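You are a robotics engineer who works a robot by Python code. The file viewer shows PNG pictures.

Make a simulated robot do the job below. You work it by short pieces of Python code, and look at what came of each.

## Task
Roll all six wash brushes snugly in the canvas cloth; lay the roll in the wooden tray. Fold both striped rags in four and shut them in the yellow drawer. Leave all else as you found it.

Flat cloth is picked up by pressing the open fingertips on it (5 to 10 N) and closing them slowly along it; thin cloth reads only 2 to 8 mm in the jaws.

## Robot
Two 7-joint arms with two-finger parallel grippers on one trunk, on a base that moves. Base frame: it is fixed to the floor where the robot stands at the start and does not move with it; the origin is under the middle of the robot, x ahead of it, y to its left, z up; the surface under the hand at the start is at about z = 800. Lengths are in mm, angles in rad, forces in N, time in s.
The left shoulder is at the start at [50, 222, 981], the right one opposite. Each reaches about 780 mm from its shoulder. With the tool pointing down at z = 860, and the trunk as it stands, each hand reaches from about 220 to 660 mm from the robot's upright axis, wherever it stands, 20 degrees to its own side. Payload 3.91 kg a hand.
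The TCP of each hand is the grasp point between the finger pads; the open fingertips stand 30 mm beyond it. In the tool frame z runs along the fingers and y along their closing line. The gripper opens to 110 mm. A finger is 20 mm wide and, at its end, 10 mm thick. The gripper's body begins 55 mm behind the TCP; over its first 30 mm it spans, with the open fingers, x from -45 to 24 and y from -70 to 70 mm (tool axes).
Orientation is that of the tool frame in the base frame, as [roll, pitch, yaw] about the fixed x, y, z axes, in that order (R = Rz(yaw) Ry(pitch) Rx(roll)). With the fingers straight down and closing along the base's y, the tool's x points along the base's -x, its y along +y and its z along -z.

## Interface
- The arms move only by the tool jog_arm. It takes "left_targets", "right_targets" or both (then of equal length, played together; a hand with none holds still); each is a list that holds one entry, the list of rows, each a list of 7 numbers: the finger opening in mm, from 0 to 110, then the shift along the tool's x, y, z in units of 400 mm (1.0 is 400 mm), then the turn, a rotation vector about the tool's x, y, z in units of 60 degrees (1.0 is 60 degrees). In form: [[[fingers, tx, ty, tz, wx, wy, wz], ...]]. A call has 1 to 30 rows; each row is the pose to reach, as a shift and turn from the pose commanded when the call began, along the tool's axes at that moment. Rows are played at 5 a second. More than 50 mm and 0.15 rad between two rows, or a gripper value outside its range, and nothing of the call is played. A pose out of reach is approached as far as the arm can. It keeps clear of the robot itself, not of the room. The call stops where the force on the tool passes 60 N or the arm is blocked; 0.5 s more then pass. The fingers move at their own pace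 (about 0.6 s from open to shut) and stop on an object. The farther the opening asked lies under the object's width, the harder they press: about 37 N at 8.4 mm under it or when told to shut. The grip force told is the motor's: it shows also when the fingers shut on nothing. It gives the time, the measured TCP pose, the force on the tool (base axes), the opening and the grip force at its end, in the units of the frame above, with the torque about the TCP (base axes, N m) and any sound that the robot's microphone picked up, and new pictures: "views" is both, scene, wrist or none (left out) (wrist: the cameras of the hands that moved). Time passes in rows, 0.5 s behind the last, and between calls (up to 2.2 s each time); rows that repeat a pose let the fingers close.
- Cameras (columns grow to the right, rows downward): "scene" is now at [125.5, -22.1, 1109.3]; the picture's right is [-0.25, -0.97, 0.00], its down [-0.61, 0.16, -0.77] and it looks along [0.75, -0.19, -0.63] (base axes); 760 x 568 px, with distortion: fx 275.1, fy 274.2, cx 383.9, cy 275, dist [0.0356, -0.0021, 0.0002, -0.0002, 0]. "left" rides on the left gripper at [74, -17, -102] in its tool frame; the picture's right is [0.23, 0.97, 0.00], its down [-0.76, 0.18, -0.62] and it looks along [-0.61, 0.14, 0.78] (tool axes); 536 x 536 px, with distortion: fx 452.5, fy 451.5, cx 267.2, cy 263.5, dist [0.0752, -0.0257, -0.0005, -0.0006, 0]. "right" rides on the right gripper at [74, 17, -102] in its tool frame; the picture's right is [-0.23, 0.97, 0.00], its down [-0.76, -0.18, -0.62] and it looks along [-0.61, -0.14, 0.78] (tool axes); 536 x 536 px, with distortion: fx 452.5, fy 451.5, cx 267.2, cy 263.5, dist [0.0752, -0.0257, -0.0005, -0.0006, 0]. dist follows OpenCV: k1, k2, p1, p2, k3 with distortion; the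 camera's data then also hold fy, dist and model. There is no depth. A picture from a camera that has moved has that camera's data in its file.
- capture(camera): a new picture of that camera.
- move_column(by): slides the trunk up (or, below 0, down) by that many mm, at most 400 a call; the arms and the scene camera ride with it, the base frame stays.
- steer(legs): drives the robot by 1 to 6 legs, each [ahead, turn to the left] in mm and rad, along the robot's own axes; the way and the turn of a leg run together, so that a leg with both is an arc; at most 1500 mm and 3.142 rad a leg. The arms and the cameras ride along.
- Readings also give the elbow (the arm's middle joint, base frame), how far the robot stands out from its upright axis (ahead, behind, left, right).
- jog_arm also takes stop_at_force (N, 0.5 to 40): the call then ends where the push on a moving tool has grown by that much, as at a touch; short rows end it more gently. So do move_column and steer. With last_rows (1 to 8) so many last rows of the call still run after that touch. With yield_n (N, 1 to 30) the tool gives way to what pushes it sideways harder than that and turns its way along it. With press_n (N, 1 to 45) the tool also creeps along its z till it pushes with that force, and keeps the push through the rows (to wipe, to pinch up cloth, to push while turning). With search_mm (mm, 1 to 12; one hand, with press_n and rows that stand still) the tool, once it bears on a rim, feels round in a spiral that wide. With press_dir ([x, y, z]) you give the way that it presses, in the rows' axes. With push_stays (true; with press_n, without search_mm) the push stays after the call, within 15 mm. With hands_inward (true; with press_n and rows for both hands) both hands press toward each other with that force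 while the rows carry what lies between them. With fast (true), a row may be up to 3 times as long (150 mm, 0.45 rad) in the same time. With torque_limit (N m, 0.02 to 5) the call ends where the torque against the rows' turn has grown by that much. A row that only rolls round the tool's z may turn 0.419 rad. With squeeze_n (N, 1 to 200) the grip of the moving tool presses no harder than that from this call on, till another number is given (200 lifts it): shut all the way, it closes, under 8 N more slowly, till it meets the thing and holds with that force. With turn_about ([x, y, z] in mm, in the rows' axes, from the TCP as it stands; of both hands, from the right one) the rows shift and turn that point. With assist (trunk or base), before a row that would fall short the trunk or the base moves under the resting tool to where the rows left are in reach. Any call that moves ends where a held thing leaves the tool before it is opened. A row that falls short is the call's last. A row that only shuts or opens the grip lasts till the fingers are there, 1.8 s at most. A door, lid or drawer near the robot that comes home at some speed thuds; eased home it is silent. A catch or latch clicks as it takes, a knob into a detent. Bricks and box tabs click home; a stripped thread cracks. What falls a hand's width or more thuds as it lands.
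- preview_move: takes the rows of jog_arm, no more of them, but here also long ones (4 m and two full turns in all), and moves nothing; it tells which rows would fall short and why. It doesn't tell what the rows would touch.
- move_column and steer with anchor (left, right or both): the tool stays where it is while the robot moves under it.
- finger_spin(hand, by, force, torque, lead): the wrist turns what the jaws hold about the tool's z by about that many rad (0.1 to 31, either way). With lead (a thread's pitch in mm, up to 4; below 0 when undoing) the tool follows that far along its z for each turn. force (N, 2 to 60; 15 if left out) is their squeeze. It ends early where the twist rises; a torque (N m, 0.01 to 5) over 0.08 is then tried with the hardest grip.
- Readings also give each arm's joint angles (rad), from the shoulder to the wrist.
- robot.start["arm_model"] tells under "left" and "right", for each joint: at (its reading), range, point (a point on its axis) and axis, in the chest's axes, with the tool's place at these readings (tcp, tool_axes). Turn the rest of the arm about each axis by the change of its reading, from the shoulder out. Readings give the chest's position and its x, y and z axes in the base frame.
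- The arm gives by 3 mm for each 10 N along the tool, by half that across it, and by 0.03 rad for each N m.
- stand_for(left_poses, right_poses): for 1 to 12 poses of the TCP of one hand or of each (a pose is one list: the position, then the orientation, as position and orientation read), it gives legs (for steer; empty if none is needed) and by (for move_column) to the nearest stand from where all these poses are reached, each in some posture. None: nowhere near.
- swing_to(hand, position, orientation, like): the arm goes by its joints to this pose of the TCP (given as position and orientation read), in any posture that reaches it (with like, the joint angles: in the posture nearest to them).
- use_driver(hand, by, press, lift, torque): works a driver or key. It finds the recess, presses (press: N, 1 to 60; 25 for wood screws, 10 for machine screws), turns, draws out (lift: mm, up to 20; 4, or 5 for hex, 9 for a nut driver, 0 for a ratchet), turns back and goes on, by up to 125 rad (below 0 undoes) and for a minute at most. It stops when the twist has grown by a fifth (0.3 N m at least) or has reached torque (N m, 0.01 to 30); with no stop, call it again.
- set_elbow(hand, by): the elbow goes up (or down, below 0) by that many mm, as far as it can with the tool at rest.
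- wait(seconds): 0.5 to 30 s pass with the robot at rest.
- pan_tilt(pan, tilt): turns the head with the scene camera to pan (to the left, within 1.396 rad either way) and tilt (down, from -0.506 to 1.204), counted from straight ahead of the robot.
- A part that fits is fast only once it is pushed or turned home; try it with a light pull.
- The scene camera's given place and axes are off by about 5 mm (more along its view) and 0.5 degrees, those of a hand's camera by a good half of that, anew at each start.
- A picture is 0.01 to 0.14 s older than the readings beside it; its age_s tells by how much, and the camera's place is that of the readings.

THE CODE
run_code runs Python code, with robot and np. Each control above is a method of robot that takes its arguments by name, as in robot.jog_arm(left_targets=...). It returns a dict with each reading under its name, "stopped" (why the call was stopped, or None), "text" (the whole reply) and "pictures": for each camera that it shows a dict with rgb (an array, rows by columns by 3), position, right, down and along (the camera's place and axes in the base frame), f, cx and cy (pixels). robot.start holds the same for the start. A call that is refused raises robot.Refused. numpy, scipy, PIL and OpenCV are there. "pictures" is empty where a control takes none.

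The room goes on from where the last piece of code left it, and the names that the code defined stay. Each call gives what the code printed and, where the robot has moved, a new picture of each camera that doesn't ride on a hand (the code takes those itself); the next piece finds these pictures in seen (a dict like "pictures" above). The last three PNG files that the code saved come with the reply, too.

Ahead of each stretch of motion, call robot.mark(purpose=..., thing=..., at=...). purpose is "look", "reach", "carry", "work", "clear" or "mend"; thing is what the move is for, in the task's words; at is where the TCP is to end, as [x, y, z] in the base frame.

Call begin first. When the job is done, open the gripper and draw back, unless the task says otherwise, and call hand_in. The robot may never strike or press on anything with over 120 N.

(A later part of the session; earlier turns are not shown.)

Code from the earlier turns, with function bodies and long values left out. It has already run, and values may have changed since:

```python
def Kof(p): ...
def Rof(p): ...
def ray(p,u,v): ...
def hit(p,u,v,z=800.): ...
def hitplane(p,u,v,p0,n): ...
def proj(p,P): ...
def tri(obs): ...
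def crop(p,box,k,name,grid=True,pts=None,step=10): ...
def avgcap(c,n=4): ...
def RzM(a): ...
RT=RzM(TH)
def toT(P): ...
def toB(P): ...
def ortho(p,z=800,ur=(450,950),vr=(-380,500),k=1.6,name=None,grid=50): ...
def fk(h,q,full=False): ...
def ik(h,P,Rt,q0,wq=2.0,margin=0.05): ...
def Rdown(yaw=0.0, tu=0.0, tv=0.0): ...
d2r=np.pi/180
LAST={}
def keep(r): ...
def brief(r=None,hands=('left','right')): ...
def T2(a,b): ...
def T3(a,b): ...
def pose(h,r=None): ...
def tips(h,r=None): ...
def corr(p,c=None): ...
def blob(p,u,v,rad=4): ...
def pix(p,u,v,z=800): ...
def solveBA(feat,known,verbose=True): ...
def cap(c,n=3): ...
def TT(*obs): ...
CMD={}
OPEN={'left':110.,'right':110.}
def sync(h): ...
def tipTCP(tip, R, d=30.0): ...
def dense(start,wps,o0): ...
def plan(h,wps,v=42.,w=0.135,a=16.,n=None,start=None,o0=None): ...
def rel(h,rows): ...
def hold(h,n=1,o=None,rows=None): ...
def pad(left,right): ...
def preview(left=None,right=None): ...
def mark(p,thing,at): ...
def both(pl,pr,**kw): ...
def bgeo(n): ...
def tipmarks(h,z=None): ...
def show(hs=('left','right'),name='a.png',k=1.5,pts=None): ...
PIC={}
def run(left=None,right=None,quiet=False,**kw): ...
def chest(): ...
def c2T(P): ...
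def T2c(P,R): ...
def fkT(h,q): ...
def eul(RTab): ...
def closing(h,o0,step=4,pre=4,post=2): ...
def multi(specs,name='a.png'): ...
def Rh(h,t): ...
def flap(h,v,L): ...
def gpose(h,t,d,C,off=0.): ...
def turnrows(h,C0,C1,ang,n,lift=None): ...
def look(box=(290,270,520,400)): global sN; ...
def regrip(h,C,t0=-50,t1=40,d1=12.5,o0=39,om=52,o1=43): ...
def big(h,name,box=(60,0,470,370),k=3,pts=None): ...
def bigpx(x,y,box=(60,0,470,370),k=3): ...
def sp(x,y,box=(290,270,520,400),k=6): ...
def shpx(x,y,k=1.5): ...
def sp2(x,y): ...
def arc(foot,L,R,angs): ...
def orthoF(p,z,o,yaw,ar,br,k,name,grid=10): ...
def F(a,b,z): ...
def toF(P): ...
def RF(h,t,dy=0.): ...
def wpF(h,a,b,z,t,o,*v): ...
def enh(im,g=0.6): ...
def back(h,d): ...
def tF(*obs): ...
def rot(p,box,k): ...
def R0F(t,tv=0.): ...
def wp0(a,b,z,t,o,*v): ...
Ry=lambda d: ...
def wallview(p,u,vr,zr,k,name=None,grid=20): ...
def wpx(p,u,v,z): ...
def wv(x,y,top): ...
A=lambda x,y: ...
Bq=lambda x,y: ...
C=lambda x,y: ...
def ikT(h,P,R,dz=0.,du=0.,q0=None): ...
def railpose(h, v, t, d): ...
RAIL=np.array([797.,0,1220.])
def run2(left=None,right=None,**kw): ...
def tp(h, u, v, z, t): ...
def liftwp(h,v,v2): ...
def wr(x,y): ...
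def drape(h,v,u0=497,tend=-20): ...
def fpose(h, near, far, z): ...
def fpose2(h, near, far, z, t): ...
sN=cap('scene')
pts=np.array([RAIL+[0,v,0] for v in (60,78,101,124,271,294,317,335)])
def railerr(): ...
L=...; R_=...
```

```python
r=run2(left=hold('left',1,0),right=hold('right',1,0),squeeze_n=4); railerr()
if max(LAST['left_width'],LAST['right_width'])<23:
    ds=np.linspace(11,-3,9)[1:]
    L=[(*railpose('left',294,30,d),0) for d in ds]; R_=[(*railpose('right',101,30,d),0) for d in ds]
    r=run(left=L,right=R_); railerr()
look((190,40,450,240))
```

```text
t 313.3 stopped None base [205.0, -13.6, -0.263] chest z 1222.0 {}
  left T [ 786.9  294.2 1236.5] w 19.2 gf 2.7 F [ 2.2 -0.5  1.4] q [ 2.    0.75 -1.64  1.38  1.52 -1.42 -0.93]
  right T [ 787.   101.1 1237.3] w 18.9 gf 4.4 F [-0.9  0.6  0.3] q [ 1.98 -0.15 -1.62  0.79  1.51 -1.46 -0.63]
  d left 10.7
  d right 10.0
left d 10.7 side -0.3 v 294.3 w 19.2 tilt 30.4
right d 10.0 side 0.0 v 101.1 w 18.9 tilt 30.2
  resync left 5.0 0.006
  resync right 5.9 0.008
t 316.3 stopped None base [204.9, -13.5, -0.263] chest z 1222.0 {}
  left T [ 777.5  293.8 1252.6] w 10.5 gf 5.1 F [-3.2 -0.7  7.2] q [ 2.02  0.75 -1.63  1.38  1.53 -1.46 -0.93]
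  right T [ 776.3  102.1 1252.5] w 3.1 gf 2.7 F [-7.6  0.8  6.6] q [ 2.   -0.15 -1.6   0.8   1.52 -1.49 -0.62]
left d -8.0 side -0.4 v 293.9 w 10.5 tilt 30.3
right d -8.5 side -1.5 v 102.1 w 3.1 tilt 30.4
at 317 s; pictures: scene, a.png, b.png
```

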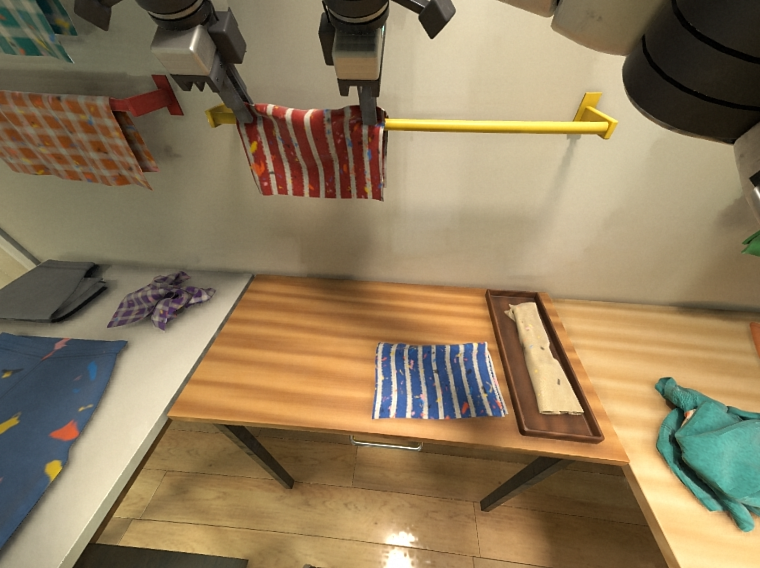

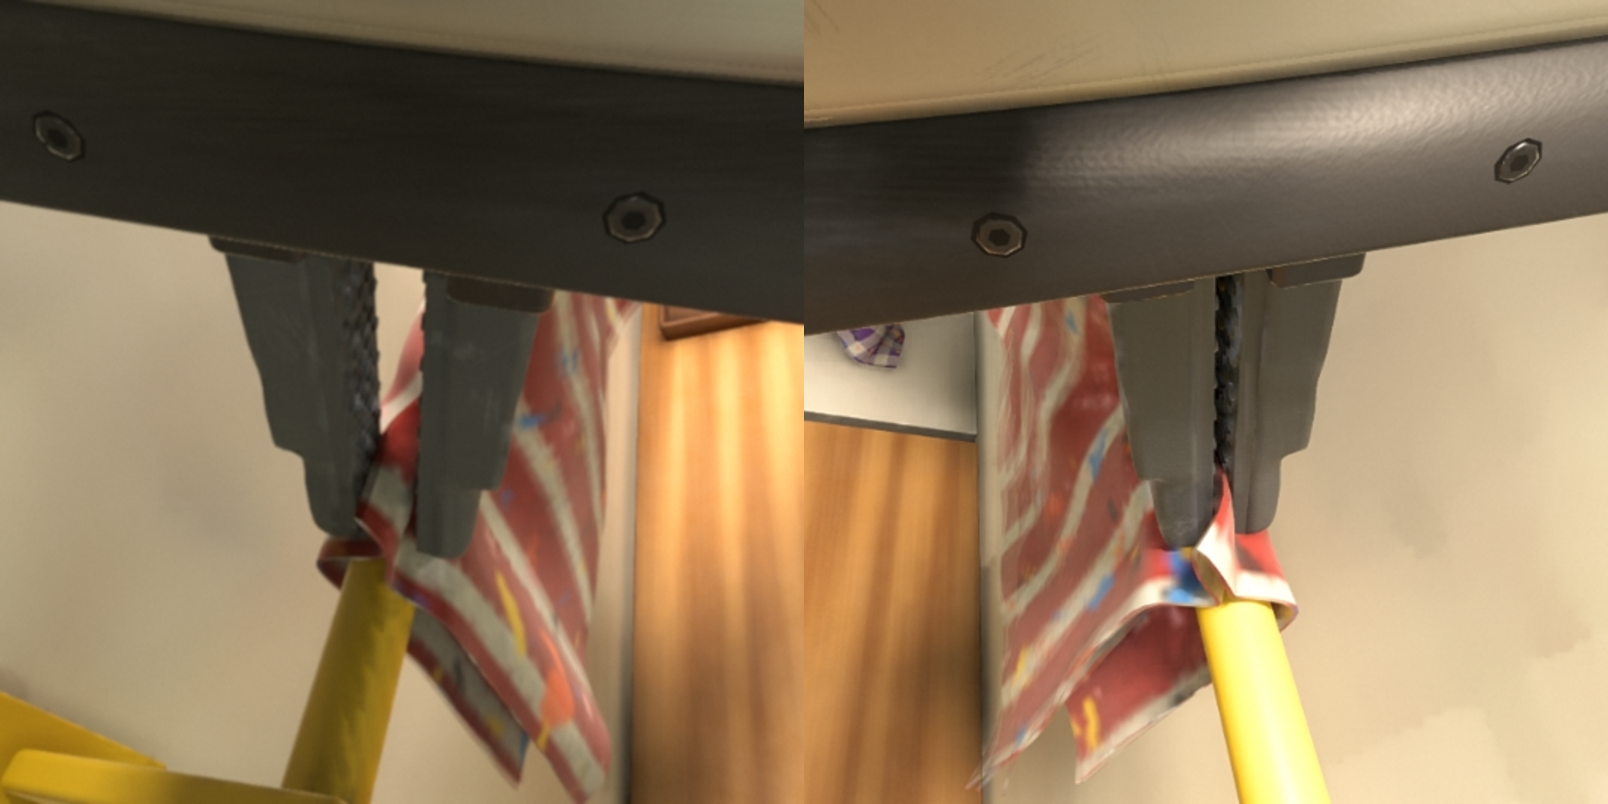

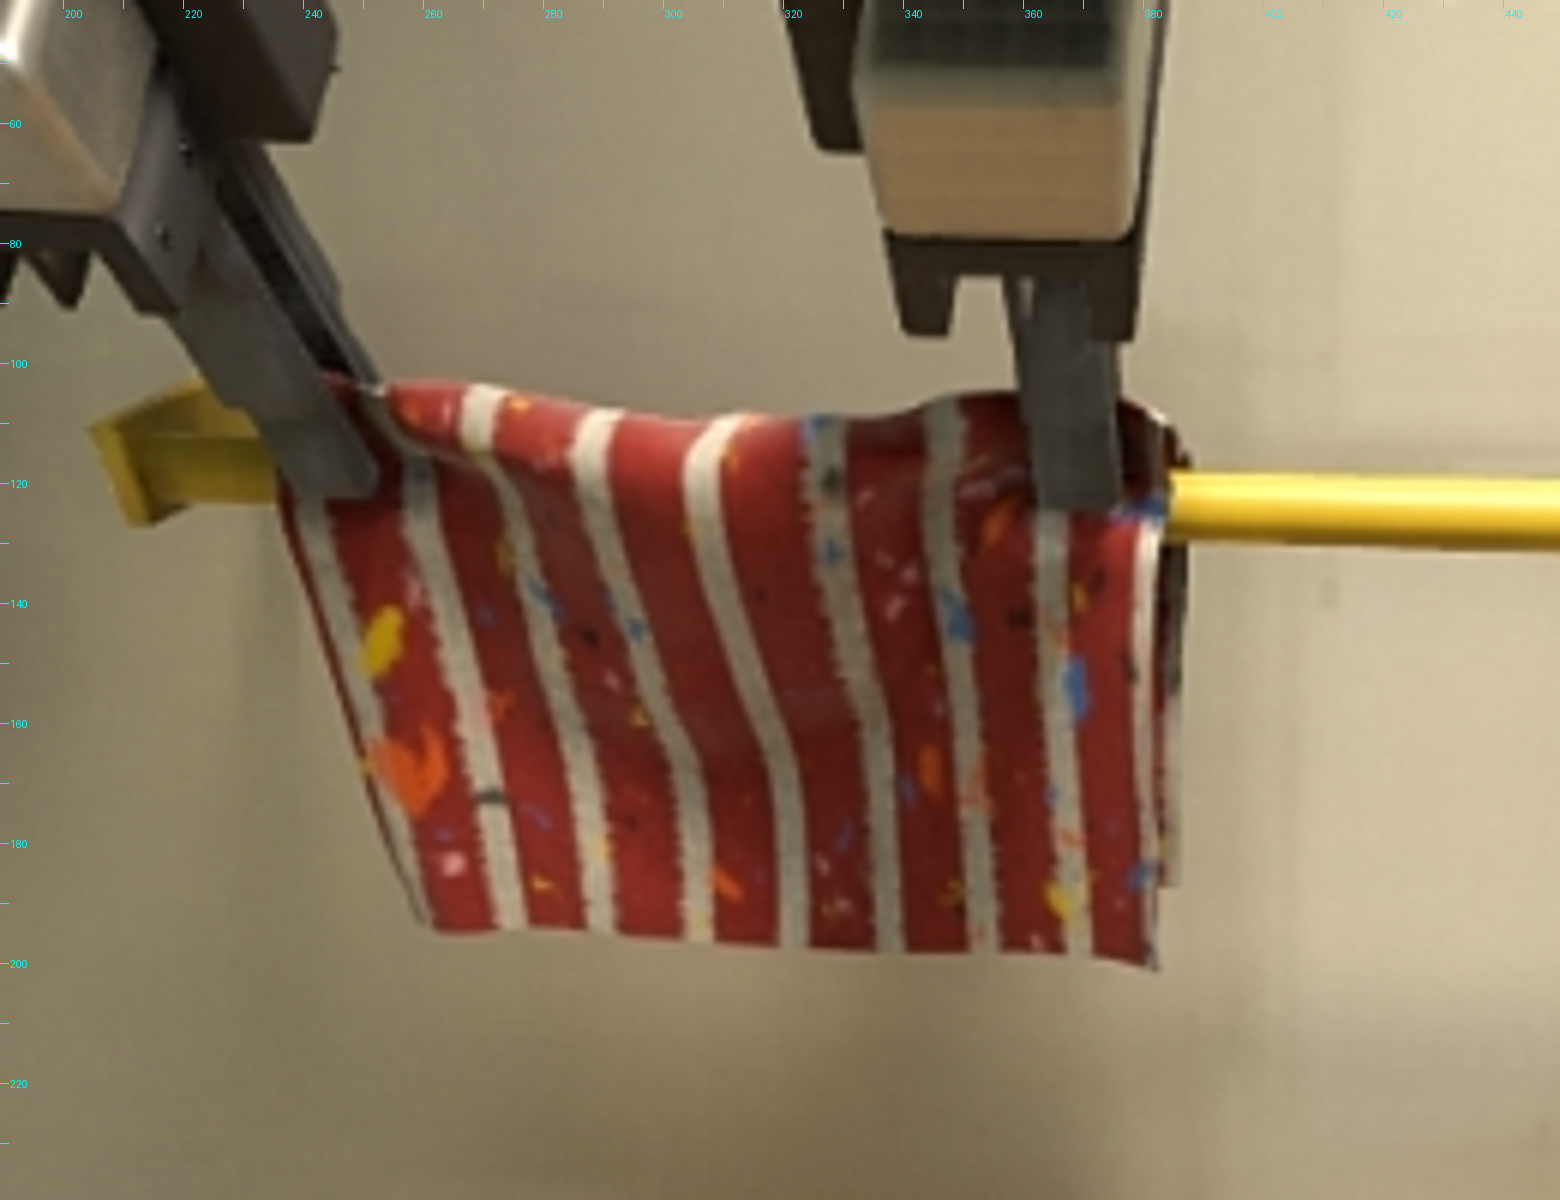

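```python
r=run2(left=hold('left',1,0),right=hold('right',1,0),squeeze_n=200); railerr()
if 1.2<LAST['left_width']<6 and 1.2<LAST['right_width']<6:
    sync('left'); sync('right')
    def liftwp(h,v,v2):
        return [(*tp(h,782,v,1250,30),0,10),(*tp(h,745,v,1280,28),0,20),(*tp(h,680,v,1285,22),0,24),(*tp(h,620,v+(v2-v)*.2,1250,14),0,24),(*tp(h,565,v+(v2-v)*.5,1160,8),0,30),(*tp(h,512,v2,985,0),0,30)]
    L,R_=both(liftwp('left',294,316),liftwp('right',102,123))
    pr_=preview(L,R_)
    if 'every row' in pr_['text']:
        mark('carry','red striped rag',L[-1][0])
        r=run(left=L,right=R_)
look((170,280,420,440))
```

```text
t 318.5 stopped None base [205.0, -13.5, -0.263] chest z 1222.0 {}
  left T [ 776.6  293.5 1253.8] w 4.3 gf 11.8 F [-2.3 -0.5  6.3] q [ 2.03  0.75 -1.62  1.38  1.54 -1.46 -0.92]
  right T [ 777.1  101.2 1253.1] w 2.5 gf 37.2 F [-4.4  0.9  8. ] q [ 2.   -0.14 -1.6   0.81  1.51 -1.49 -0.62]
  d left -9.5
  d right -8.6
left d -9.5 side -0.7 v 293.6 w 4.3 tilt 30.2
right d -8.6 side -0.3 v 101.2 w 2.5 tilt 30.7
22 rows: every row is in reach
  resync left 7.0 0.006
t 323.5 stopped None base [205.0, -13.5, -0.263] chest z 1220.6 {}
  left T [ 515.7  316.7 1009.1] w 2.8 gf 7.3 F [0.9 0.5 1.4] q [ 1.75  1.32 -1.85  2.32  1.53 -1.46 -0.57]
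  right T [ 513.1  123.4 1013. ] w 2.2 gf 37.0 F [-1.8 -0.4  0.6] q [ 1.68 -0.02 -1.72  1.75  1.66 -1.4   0.17]
at 324 s; pictures: scene, a.png, b.png
```

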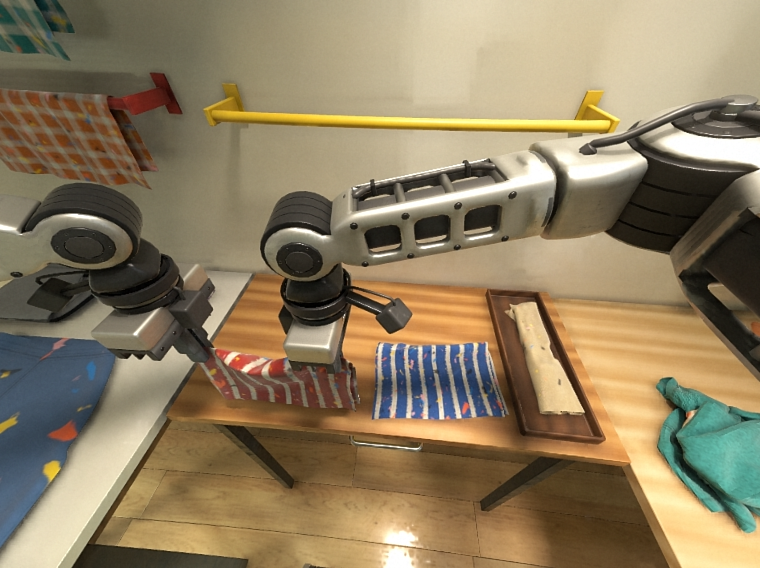

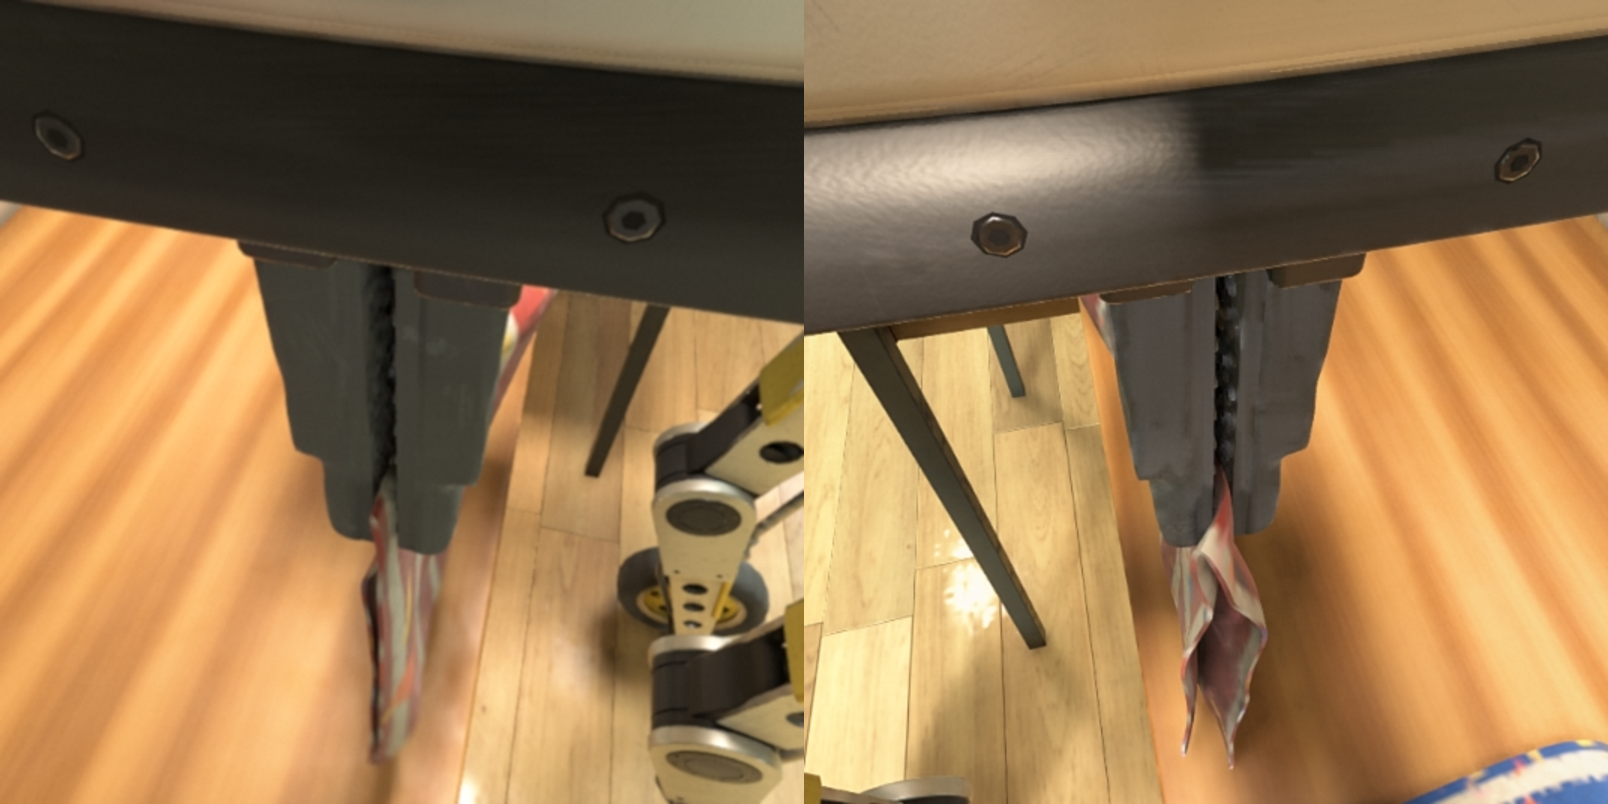

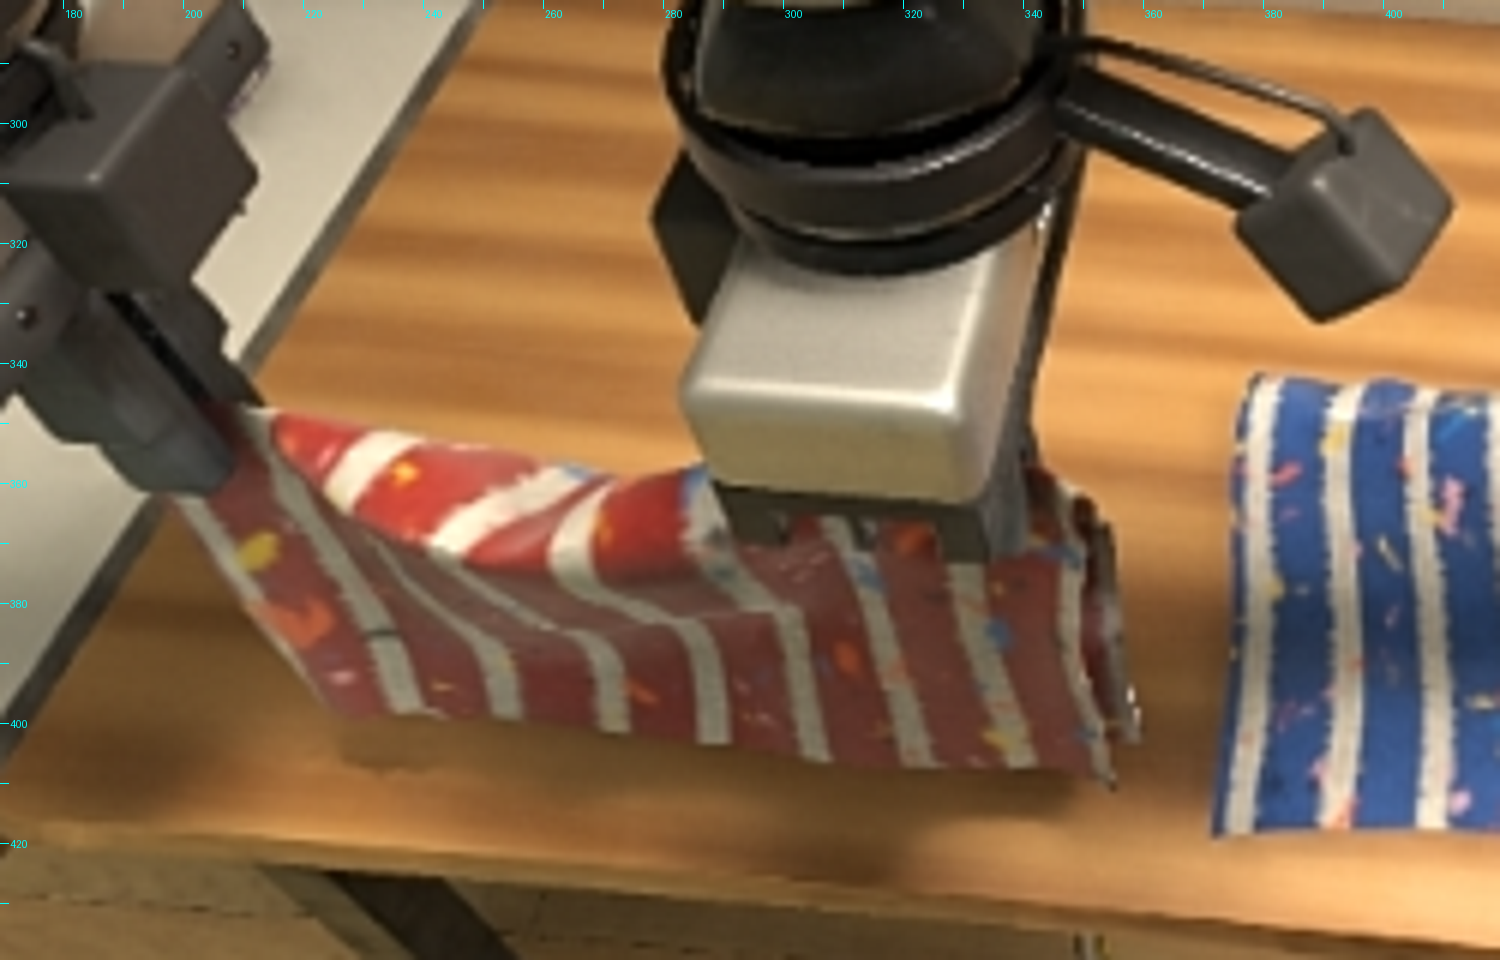

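```python
print('RF',TT((sN,355,411),(PIC['right'],*shpx(1186-804,755))))
print('RB',TT((sN,359,403),(PIC['right'],*shpx(1232-804,768))))
print('LF',TT((sN,226,399),(PIC['left'],*shpx(378,763))))
print(CMD['left'][0],CMD['right'][0])
```

```text
RF (array([499.4, 100.1, 861.8]), array([0.6, 0.6]))
RB (array([513.9,  94.8, 857.8]), array([1.7, 1.7]))
LF (array([515.9, 339.1, 831. ]), array([3.1, 3.1]))
[ 515.74050637  316.71144609 1009.1       ] [ 512.  123. 1015.]
at 324 s; pictures: none, as the robot has not moved
```

```python
sync('left'); sync('right')
def drape(h,v0,v,u0=499,tend=-22):
    return [(*tp(h,u0+6,(v0+v)/2,958,0),0,15),(*tp(h,u0+12,v,936,-3),0,16),(*tp(h,u0+38,v,914,-7),0,18),(*tp(h,u0+68,v,888,-11),0,18),(*tp(h,u0+100,v,855,-16),0,18),(*tp(h,u0+126,v,826,tend+1),0,15),(*tp(h,u0+141,v,815,tend),0,10)]
L,R_=both(drape('left',316.7,318.5),drape('right',123.4,121))
pr_=preview(L,R_)
if 'every row' in pr_['text']:
    mark('work','red striped rag',L[-1][0])
    r=run(left=L,right=R_)
look((170,280,420,440)); o=ortho(sN,802,(470,700),(60,380),4,'c.png',20)
```

```text
16 rows: right hand would fall short: row 15, 16 (row 15: joint 2 at its end (1 is at the shoulder); short by 6.0 mm and 0.0 rad; the last pose is in reach with the trunk moved by -50.0 mm; with assist the robot looks for a place from which the rows are in reach)
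at 324 s; pictures: scene, a.png, b.png, c.png
```

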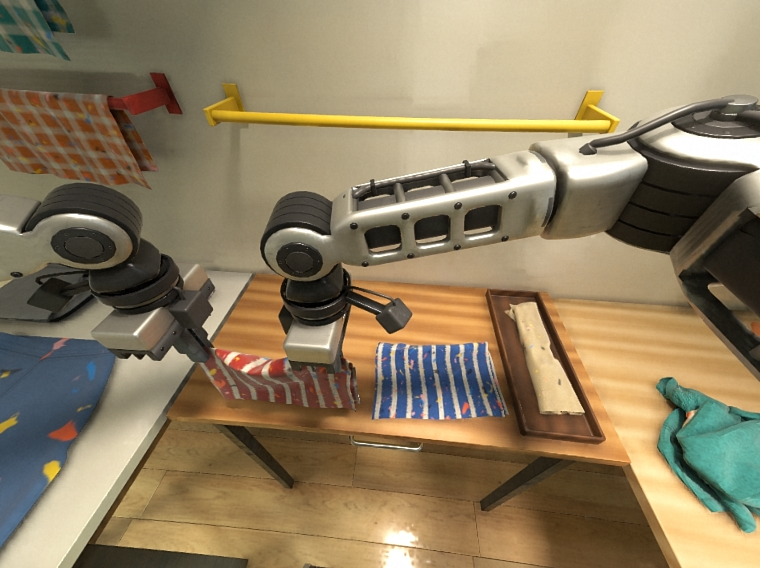

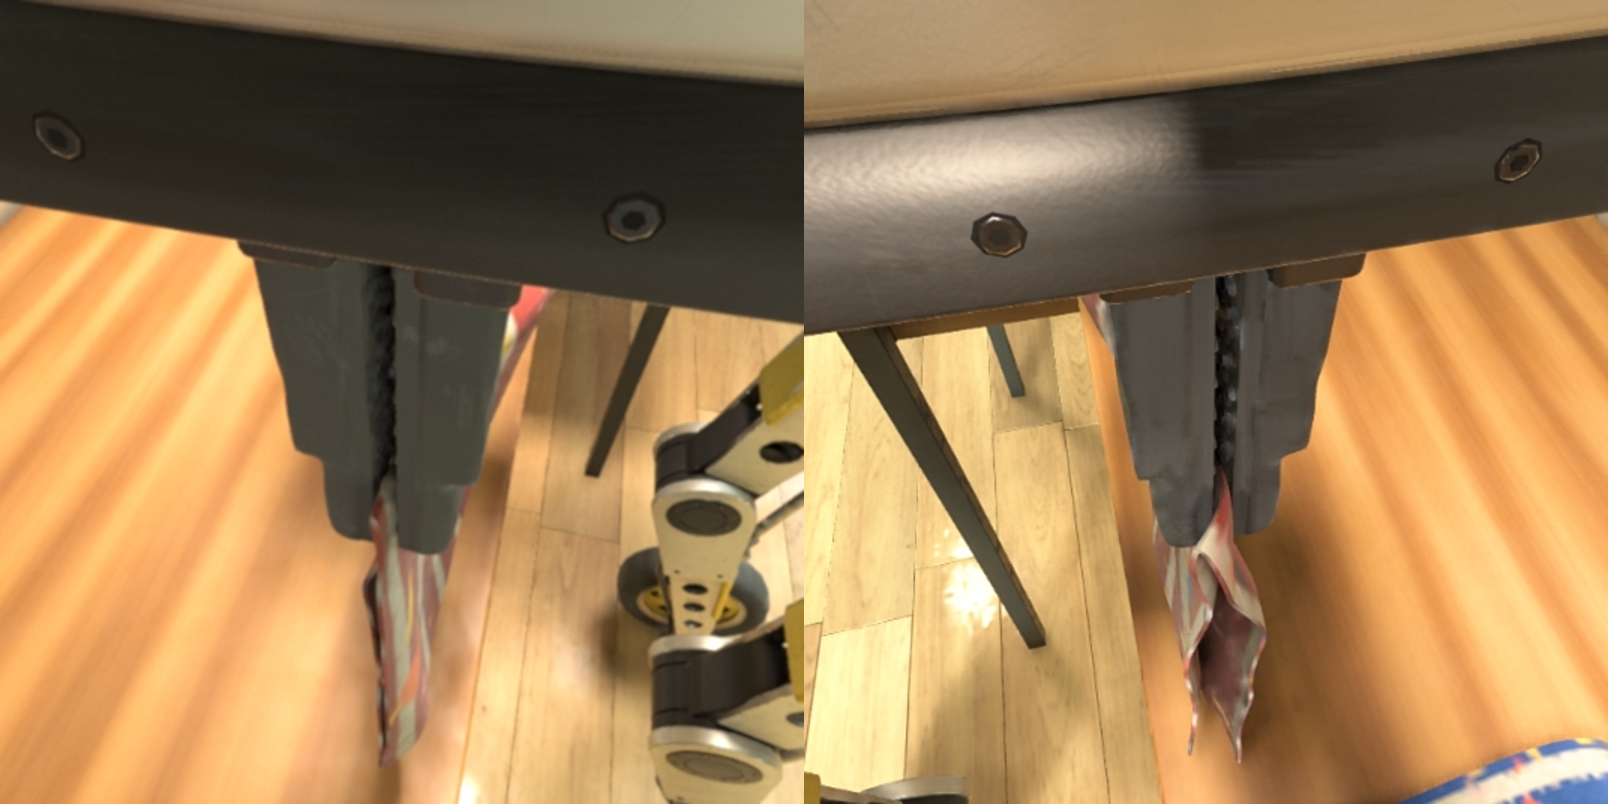

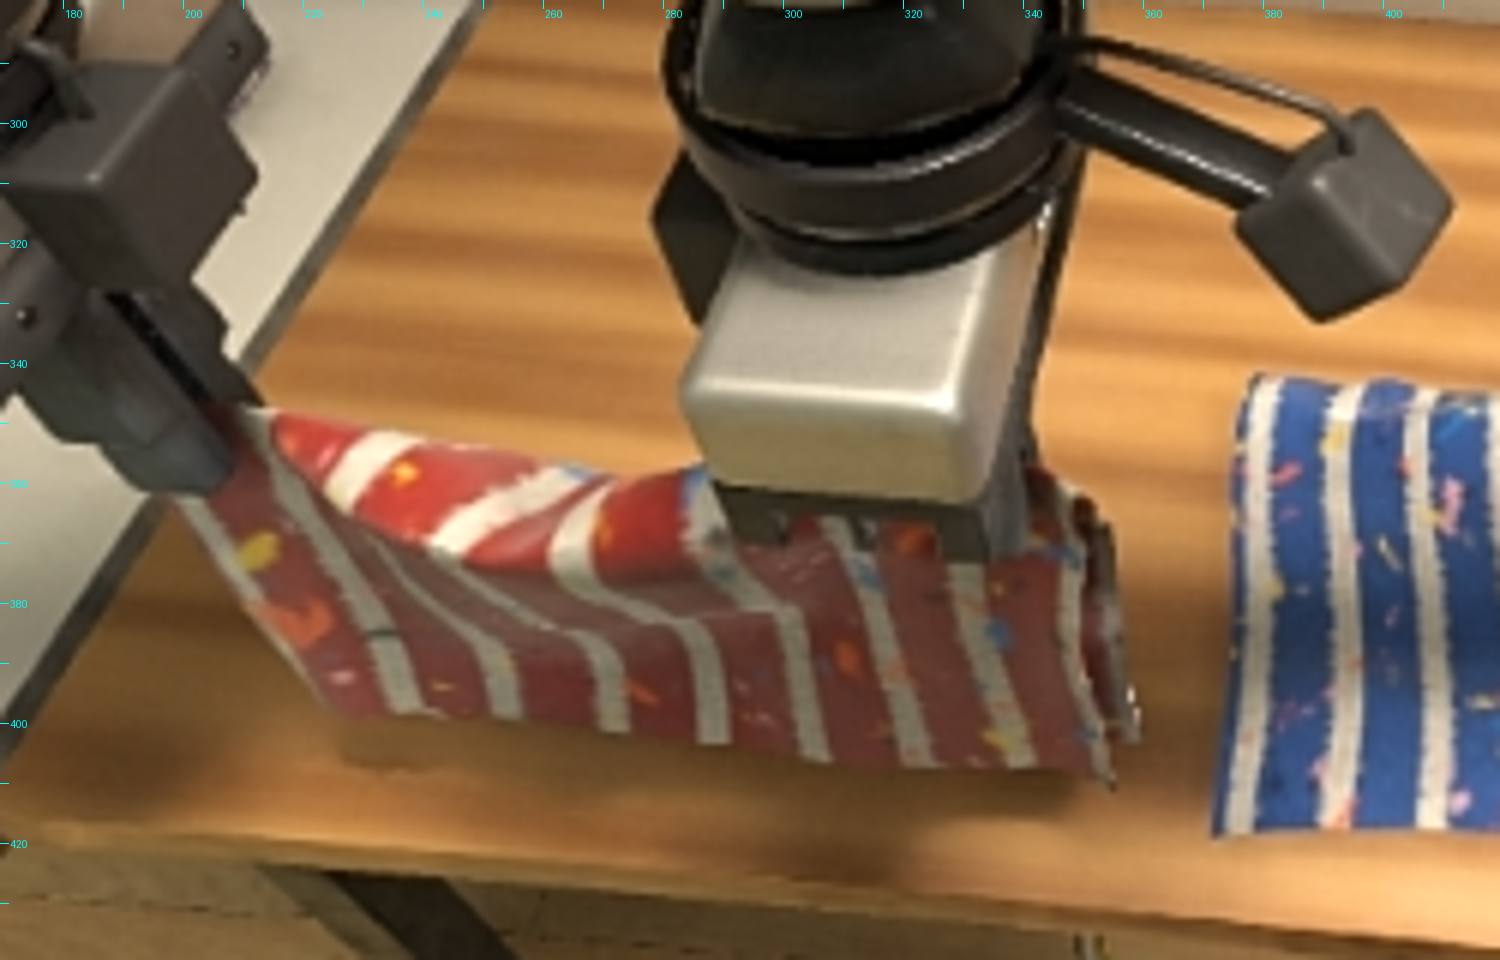

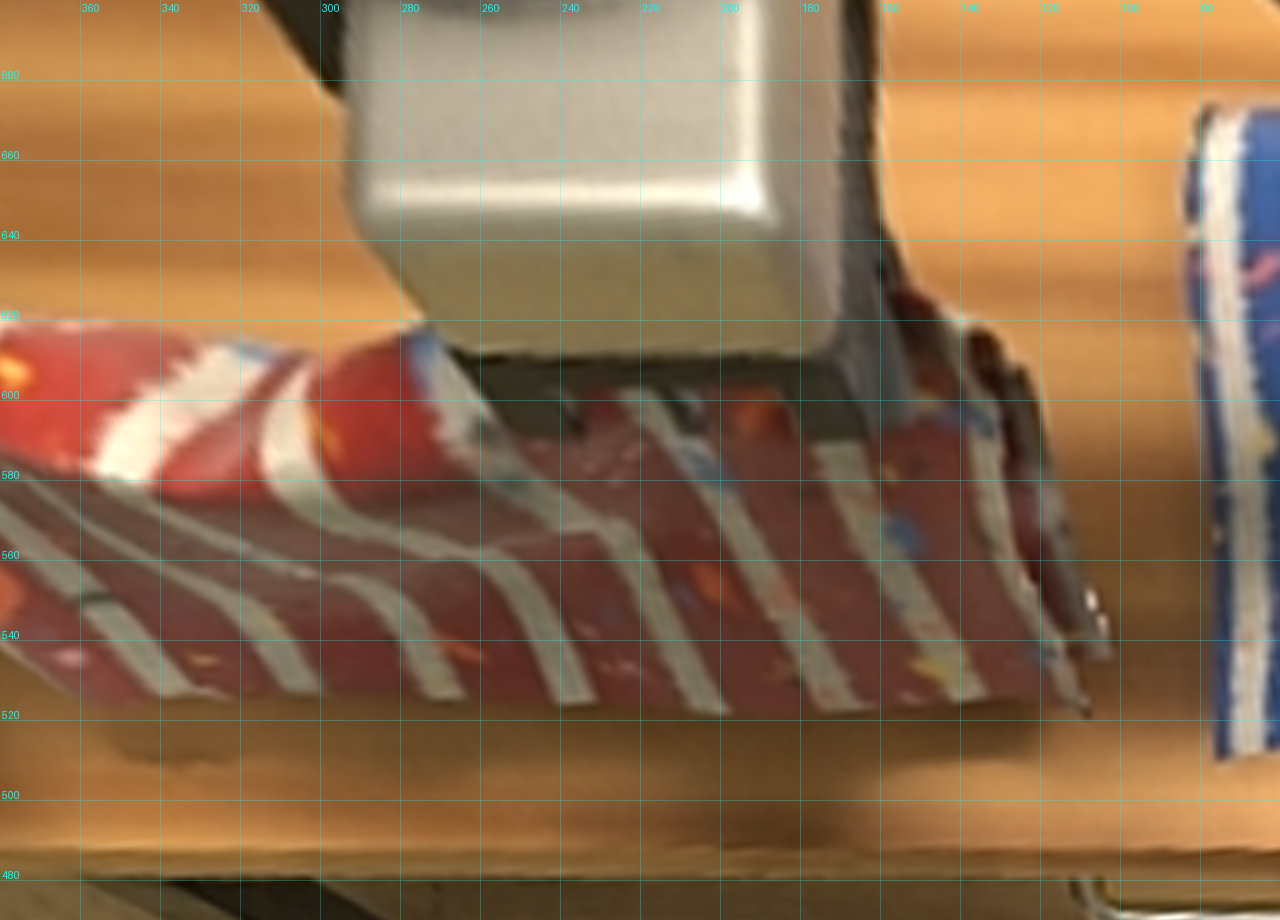

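```python
def drape2(h,v0,v,u0=664,tend=34):
    return [(*tp(h,600,(v0+v)/2,985,0),0,30),(*tp(h,u0-8,v,972,0),0,15),(*tp(h,u0-6,v,950,2),0,10),(*tp(h,u0-14,v,932,5),0,14),(*tp(h,u0-38,v,912,10),0,18),(*tp(h,u0-68,v,886,17),0,18),(*tp(h,u0-100,v,855,25),0,18),(*tp(h,u0-126,v,828,tend-2),0,15),(*tp(h,u0-139,v,818,tend),0,10)]
L,R_=both(drape2('left',316.7,318.5),drape2('right',123.4,121))
pr_=preview(L,R_)
for h,rows in (('left',L),('right',R_)): print(h,ikT(h,*rows[-1][:2]))
```

```text
24 rows: every row is in reach
left (array([ 1.07984575,  1.29816109, -2.09183724,  2.31006353, -0.02159523,
       -0.98260919,  0.15029147]), np.float64(0.0), np.float64(0.0))
right (array([ 1.36871029, -0.25547931, -2.21834966,  1.75660304,  0.73793474,
       -1.42247841,  0.76435662]), np.float64(0.0), np.float64(0.0))
at 324 s; pictures: scene
```

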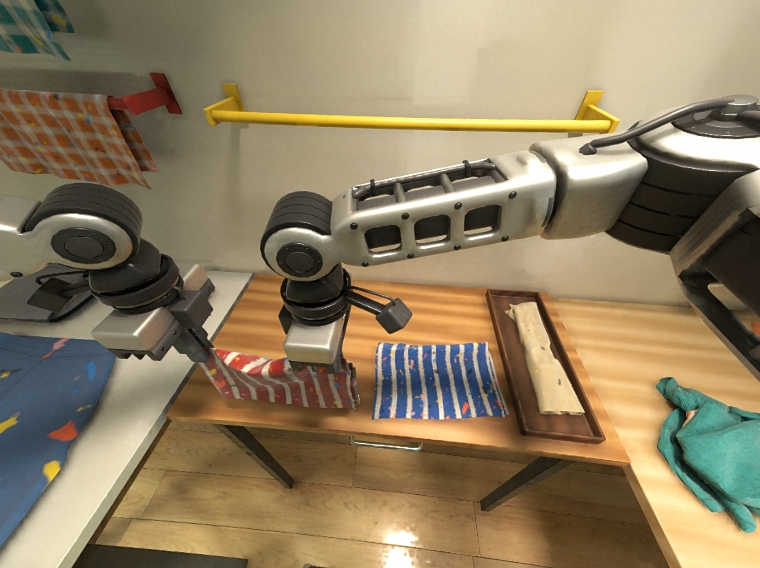

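```python
mark('work','red striped rag',L[-1][0])
r=run(left=L,right=R_)
look((170,280,420,440)); o=ortho(sN,802,(470,700),(60,380),4,'c.png',20)
```

```text
t 329.2 stopped None base [205.0, -13.5, -0.263] chest z 1221.4 {}
  left T [508.4 318.4 843.5] w 2.8 gf 7.8 F [ 3.4 -0.8  1.2] q [ 1.11  1.3  -2.12  2.31 -0.03 -0.98  0.16]
  right T [508.2 121.  843. ] w 2.2 gf 37.3 F [0.1 0.2 0.1] q [ 1.25 -0.18 -2.12  1.76  0.63 -1.51  0.65]
at 329 s; pictures: scene, a.png, b.png, c.png
```

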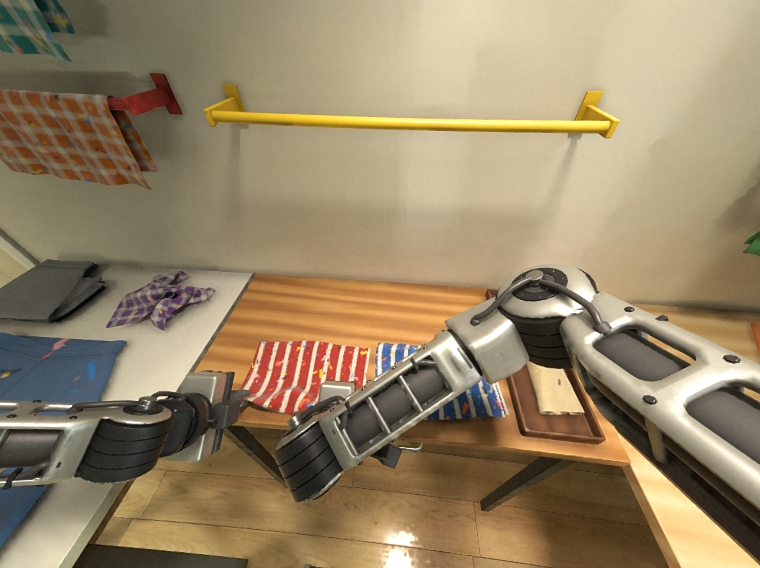

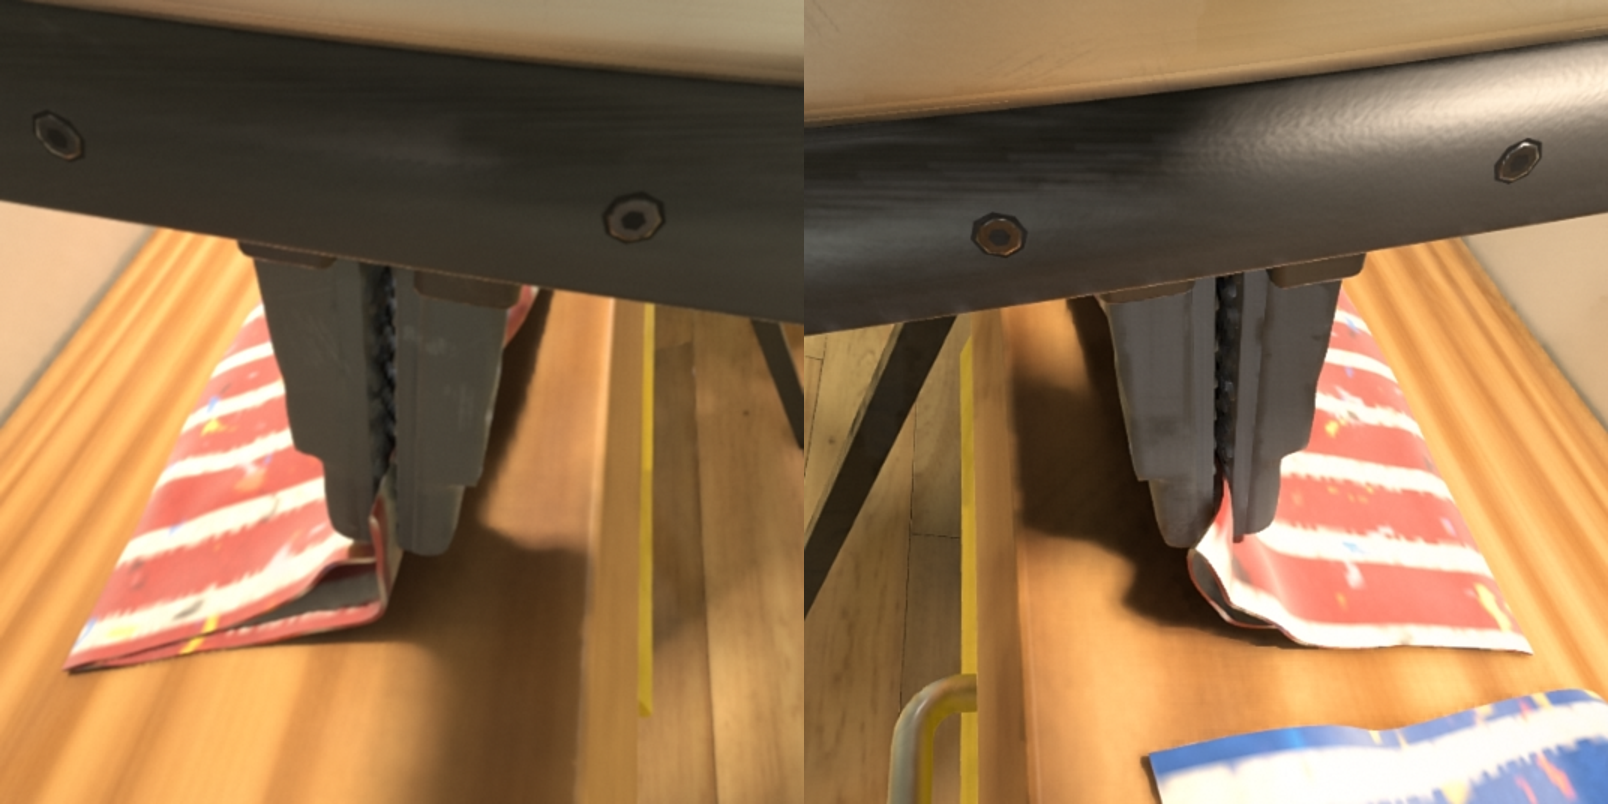

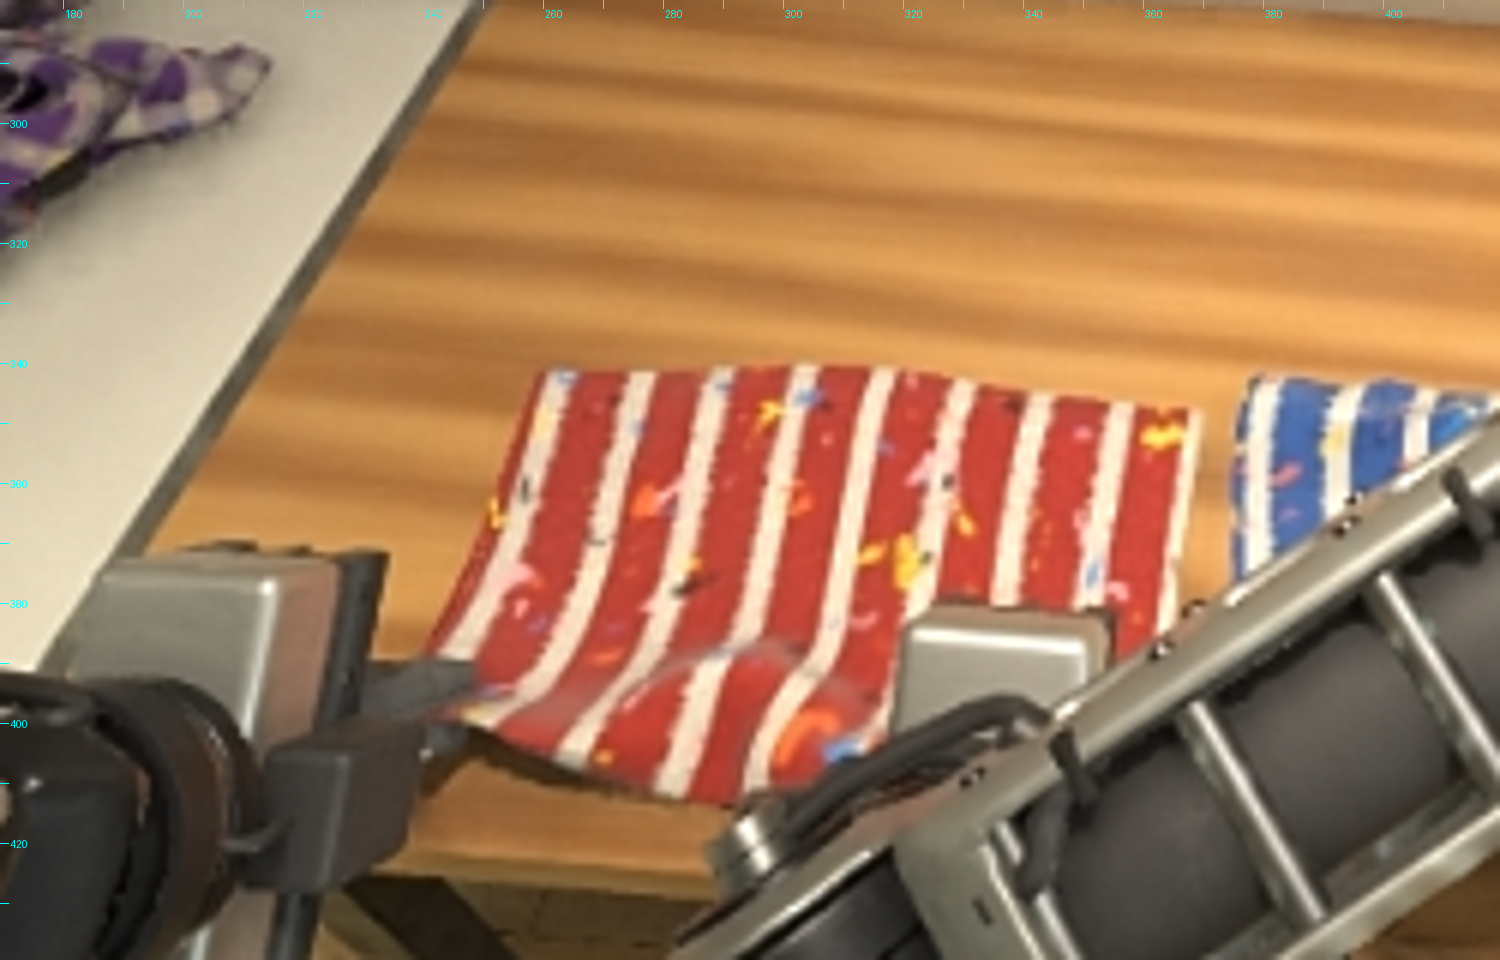

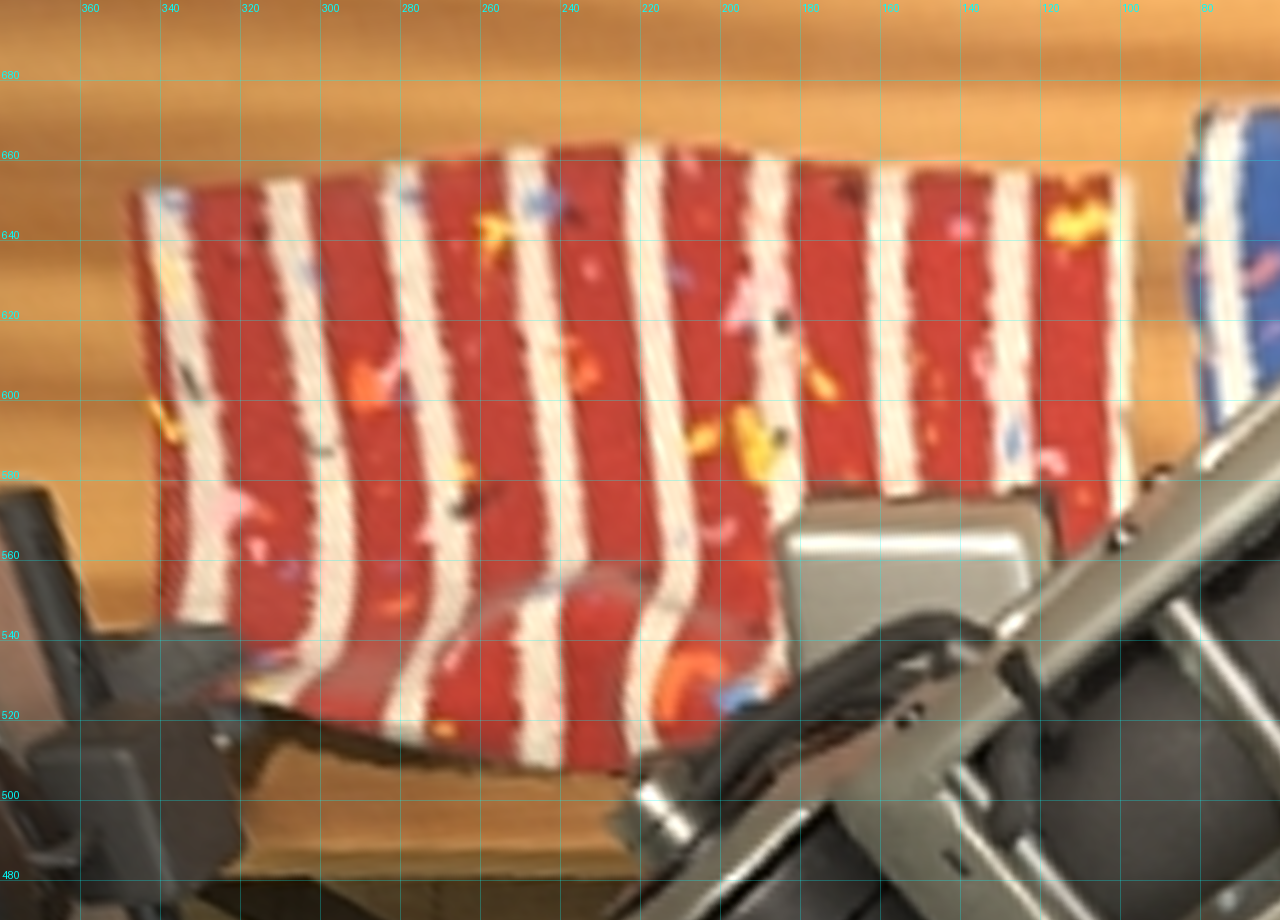

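```python
print(LAST['text'])
Pl,Rl=CMD['left']; Pr,Rr=CMD['right']
pl=[(Pl+[-24,0,18],Rl,22,10),(Pl+[-26,0,50],Rh('left',28),26,20),(*tp('left',590,310,1020,10),32,35)]
pr=[(Pr+[-24,0,18],Rr,22,10),(Pr+[-22,-6,50],Rh('right',34),26,20),(*tp('right',590,30,900,50),32,35)]
OPEN['left']=OPEN['right']=22
L,R_=both(pl,pr); OPEN['left']=OPEN['right']=0
L=hold('left',1,10)+hold('left',1,22)+L; R_=hold('right',1,10)+hold('right',1,22)+R_
pr_=preview(L,R_)
for du,dz in ((-150,-135),(-150,-200),(-130,-160)):
    print('du',du,'dz',dz)
    for (u,t) in ((493,62),(440,55),(380,40),(330,28),(280,18),(260,15)):
        R=Rh('right',t); P=np.array([u,30,720.])-R[:,2]*18; print(u,t,*[np.round(x,2) for x in ikT('right',P,R,dz,du)])
```

```text
time: 329.2
left_position: [573.3, 176.4, 843.5]
left_orientation: [2.545, 0.002, 1.307]
left_ft_force: [3.1, -1.7, 1.2]
left_wrist_torque: [0.43, 0.47, 0.13]
left_width: 2.8
left_finger_force: 7.8
left_joint angles: [1.107, 1.295, -2.124, 2.309, -0.031, -0.977, 0.164]
left_elbow: [463.0, 439.0, 1168.0]
right_position: [522.2, -14.2, 843.0]
right_orientation: [-2.548, 0.002, -1.829]
right_ft_force: [0.2, 0.2, 0.1]
right_wrist_torque: [0.11, 0.11, -0.31]
right_width: 2.2
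right_finger_force: 37.3
right_joint angles: [1.246, -0.175, -2.122, 1.756, 0.628, -1.513, 0.648]
right_elbow: [473.0, -245.0, 1119.0]
left joints allow a turn about the tool's z of: [3.316, -2.967]
right joints allow a turn about the tool's z of: [3.316, -3.84]
trunk travel left (down, up): [-464.0, 18.0]
robot x, y, heading: [205.0, -13.5, -0.263]
stands out: [390.0, 290.0, 570.0, 290.0]
chest position: [202.7, -12.2, 1221.4]
chest axes: [[0.9649, -0.2627, 0.0], [0.2627, 0.9649, 0.0001], [0.0, -0.0001, 1.0]]
head pan, tilt: [0.098, 0.75]
15 rows: left hand would fall short: row 8, 9, 10 (row 8: joint 4 at its end (1 is at the shoulder); short by 5.0 mm and 0.017 rad; another posture of the arm reaches the last pose; with assist the robot looks for a place from which the rows are in reach)
du -150 dz -135
493 62 [ 1.37 -0.   -2.38  1.77  0.2  -1.56  0.82] 0.0 0.0
440 55 [ 1.36  0.01 -2.34  1.92  0.28 -1.63  0.82] 0.0 0.0
380 40 [ 1.36  0.06 -2.23  2.08  0.48 -1.59  0.77] 0.0 0.0
330 28 [ 1.34  0.09 -2.15  2.16  0.64 -1.56  0.73] 0.0 0.0
280 18 [ 1.3   0.09 -2.09  2.22  0.77 -1.54  0.73] 0.0 0.0
260 15 [ 1.27  0.08 -2.09  2.25  0.8  -1.55  0.75] 0.0 0.0
du -150 dz -200
493 62 [ 1.51  0.06 -2.28  1.95  0.29 -1.62  0.75] 0.0 0.0
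440 55 [ 1.5   0.06 -2.22  2.09  0.39 -1.69  0.76] 0.0 0.0
380 40 [ 1.48  0.1  -2.08  2.22  0.62 -1.68  0.72] 0.0 0.0
330 28 [ 1.44  0.12 -1.98  2.29  0.81 -1.66  0.7 ] 0.0 0.0
280 18 [ 1.37  0.12 -1.9   2.35  0.94 -1.68  0.71] 0.0 0.0
260 15 [ 1.37  0.09 -1.9   2.37  0.99 -1.66  0.75] 0.0 0.0
du -130 dz -160
493 62 [ 1.41  0.   -2.35  1.89  0.23 -1.65  0.82] 0.0 0.0
440 55 [ 1.4  -0.   -2.31  2.03  0.32 -1.72  0.83] 0.0 0.0
380 40 [ 1.38  0.04 -2.19  2.18  0.52 -1.69  0.79] 0.0 0.0
330 28 [ 1.35  0.06 -2.1   2.25  0.69 -1.65  0.78] 0.0 0.0
280 18 [ 1.3   0.06 -2.04  2.31  0.82 -1.64  0.79] 0.0 0.0
260 15 [ 1.28  0.04 -2.04  2.33  0.85 -1.64  0.82] 0.0 0.0
at 329 s; pictures: scene
```

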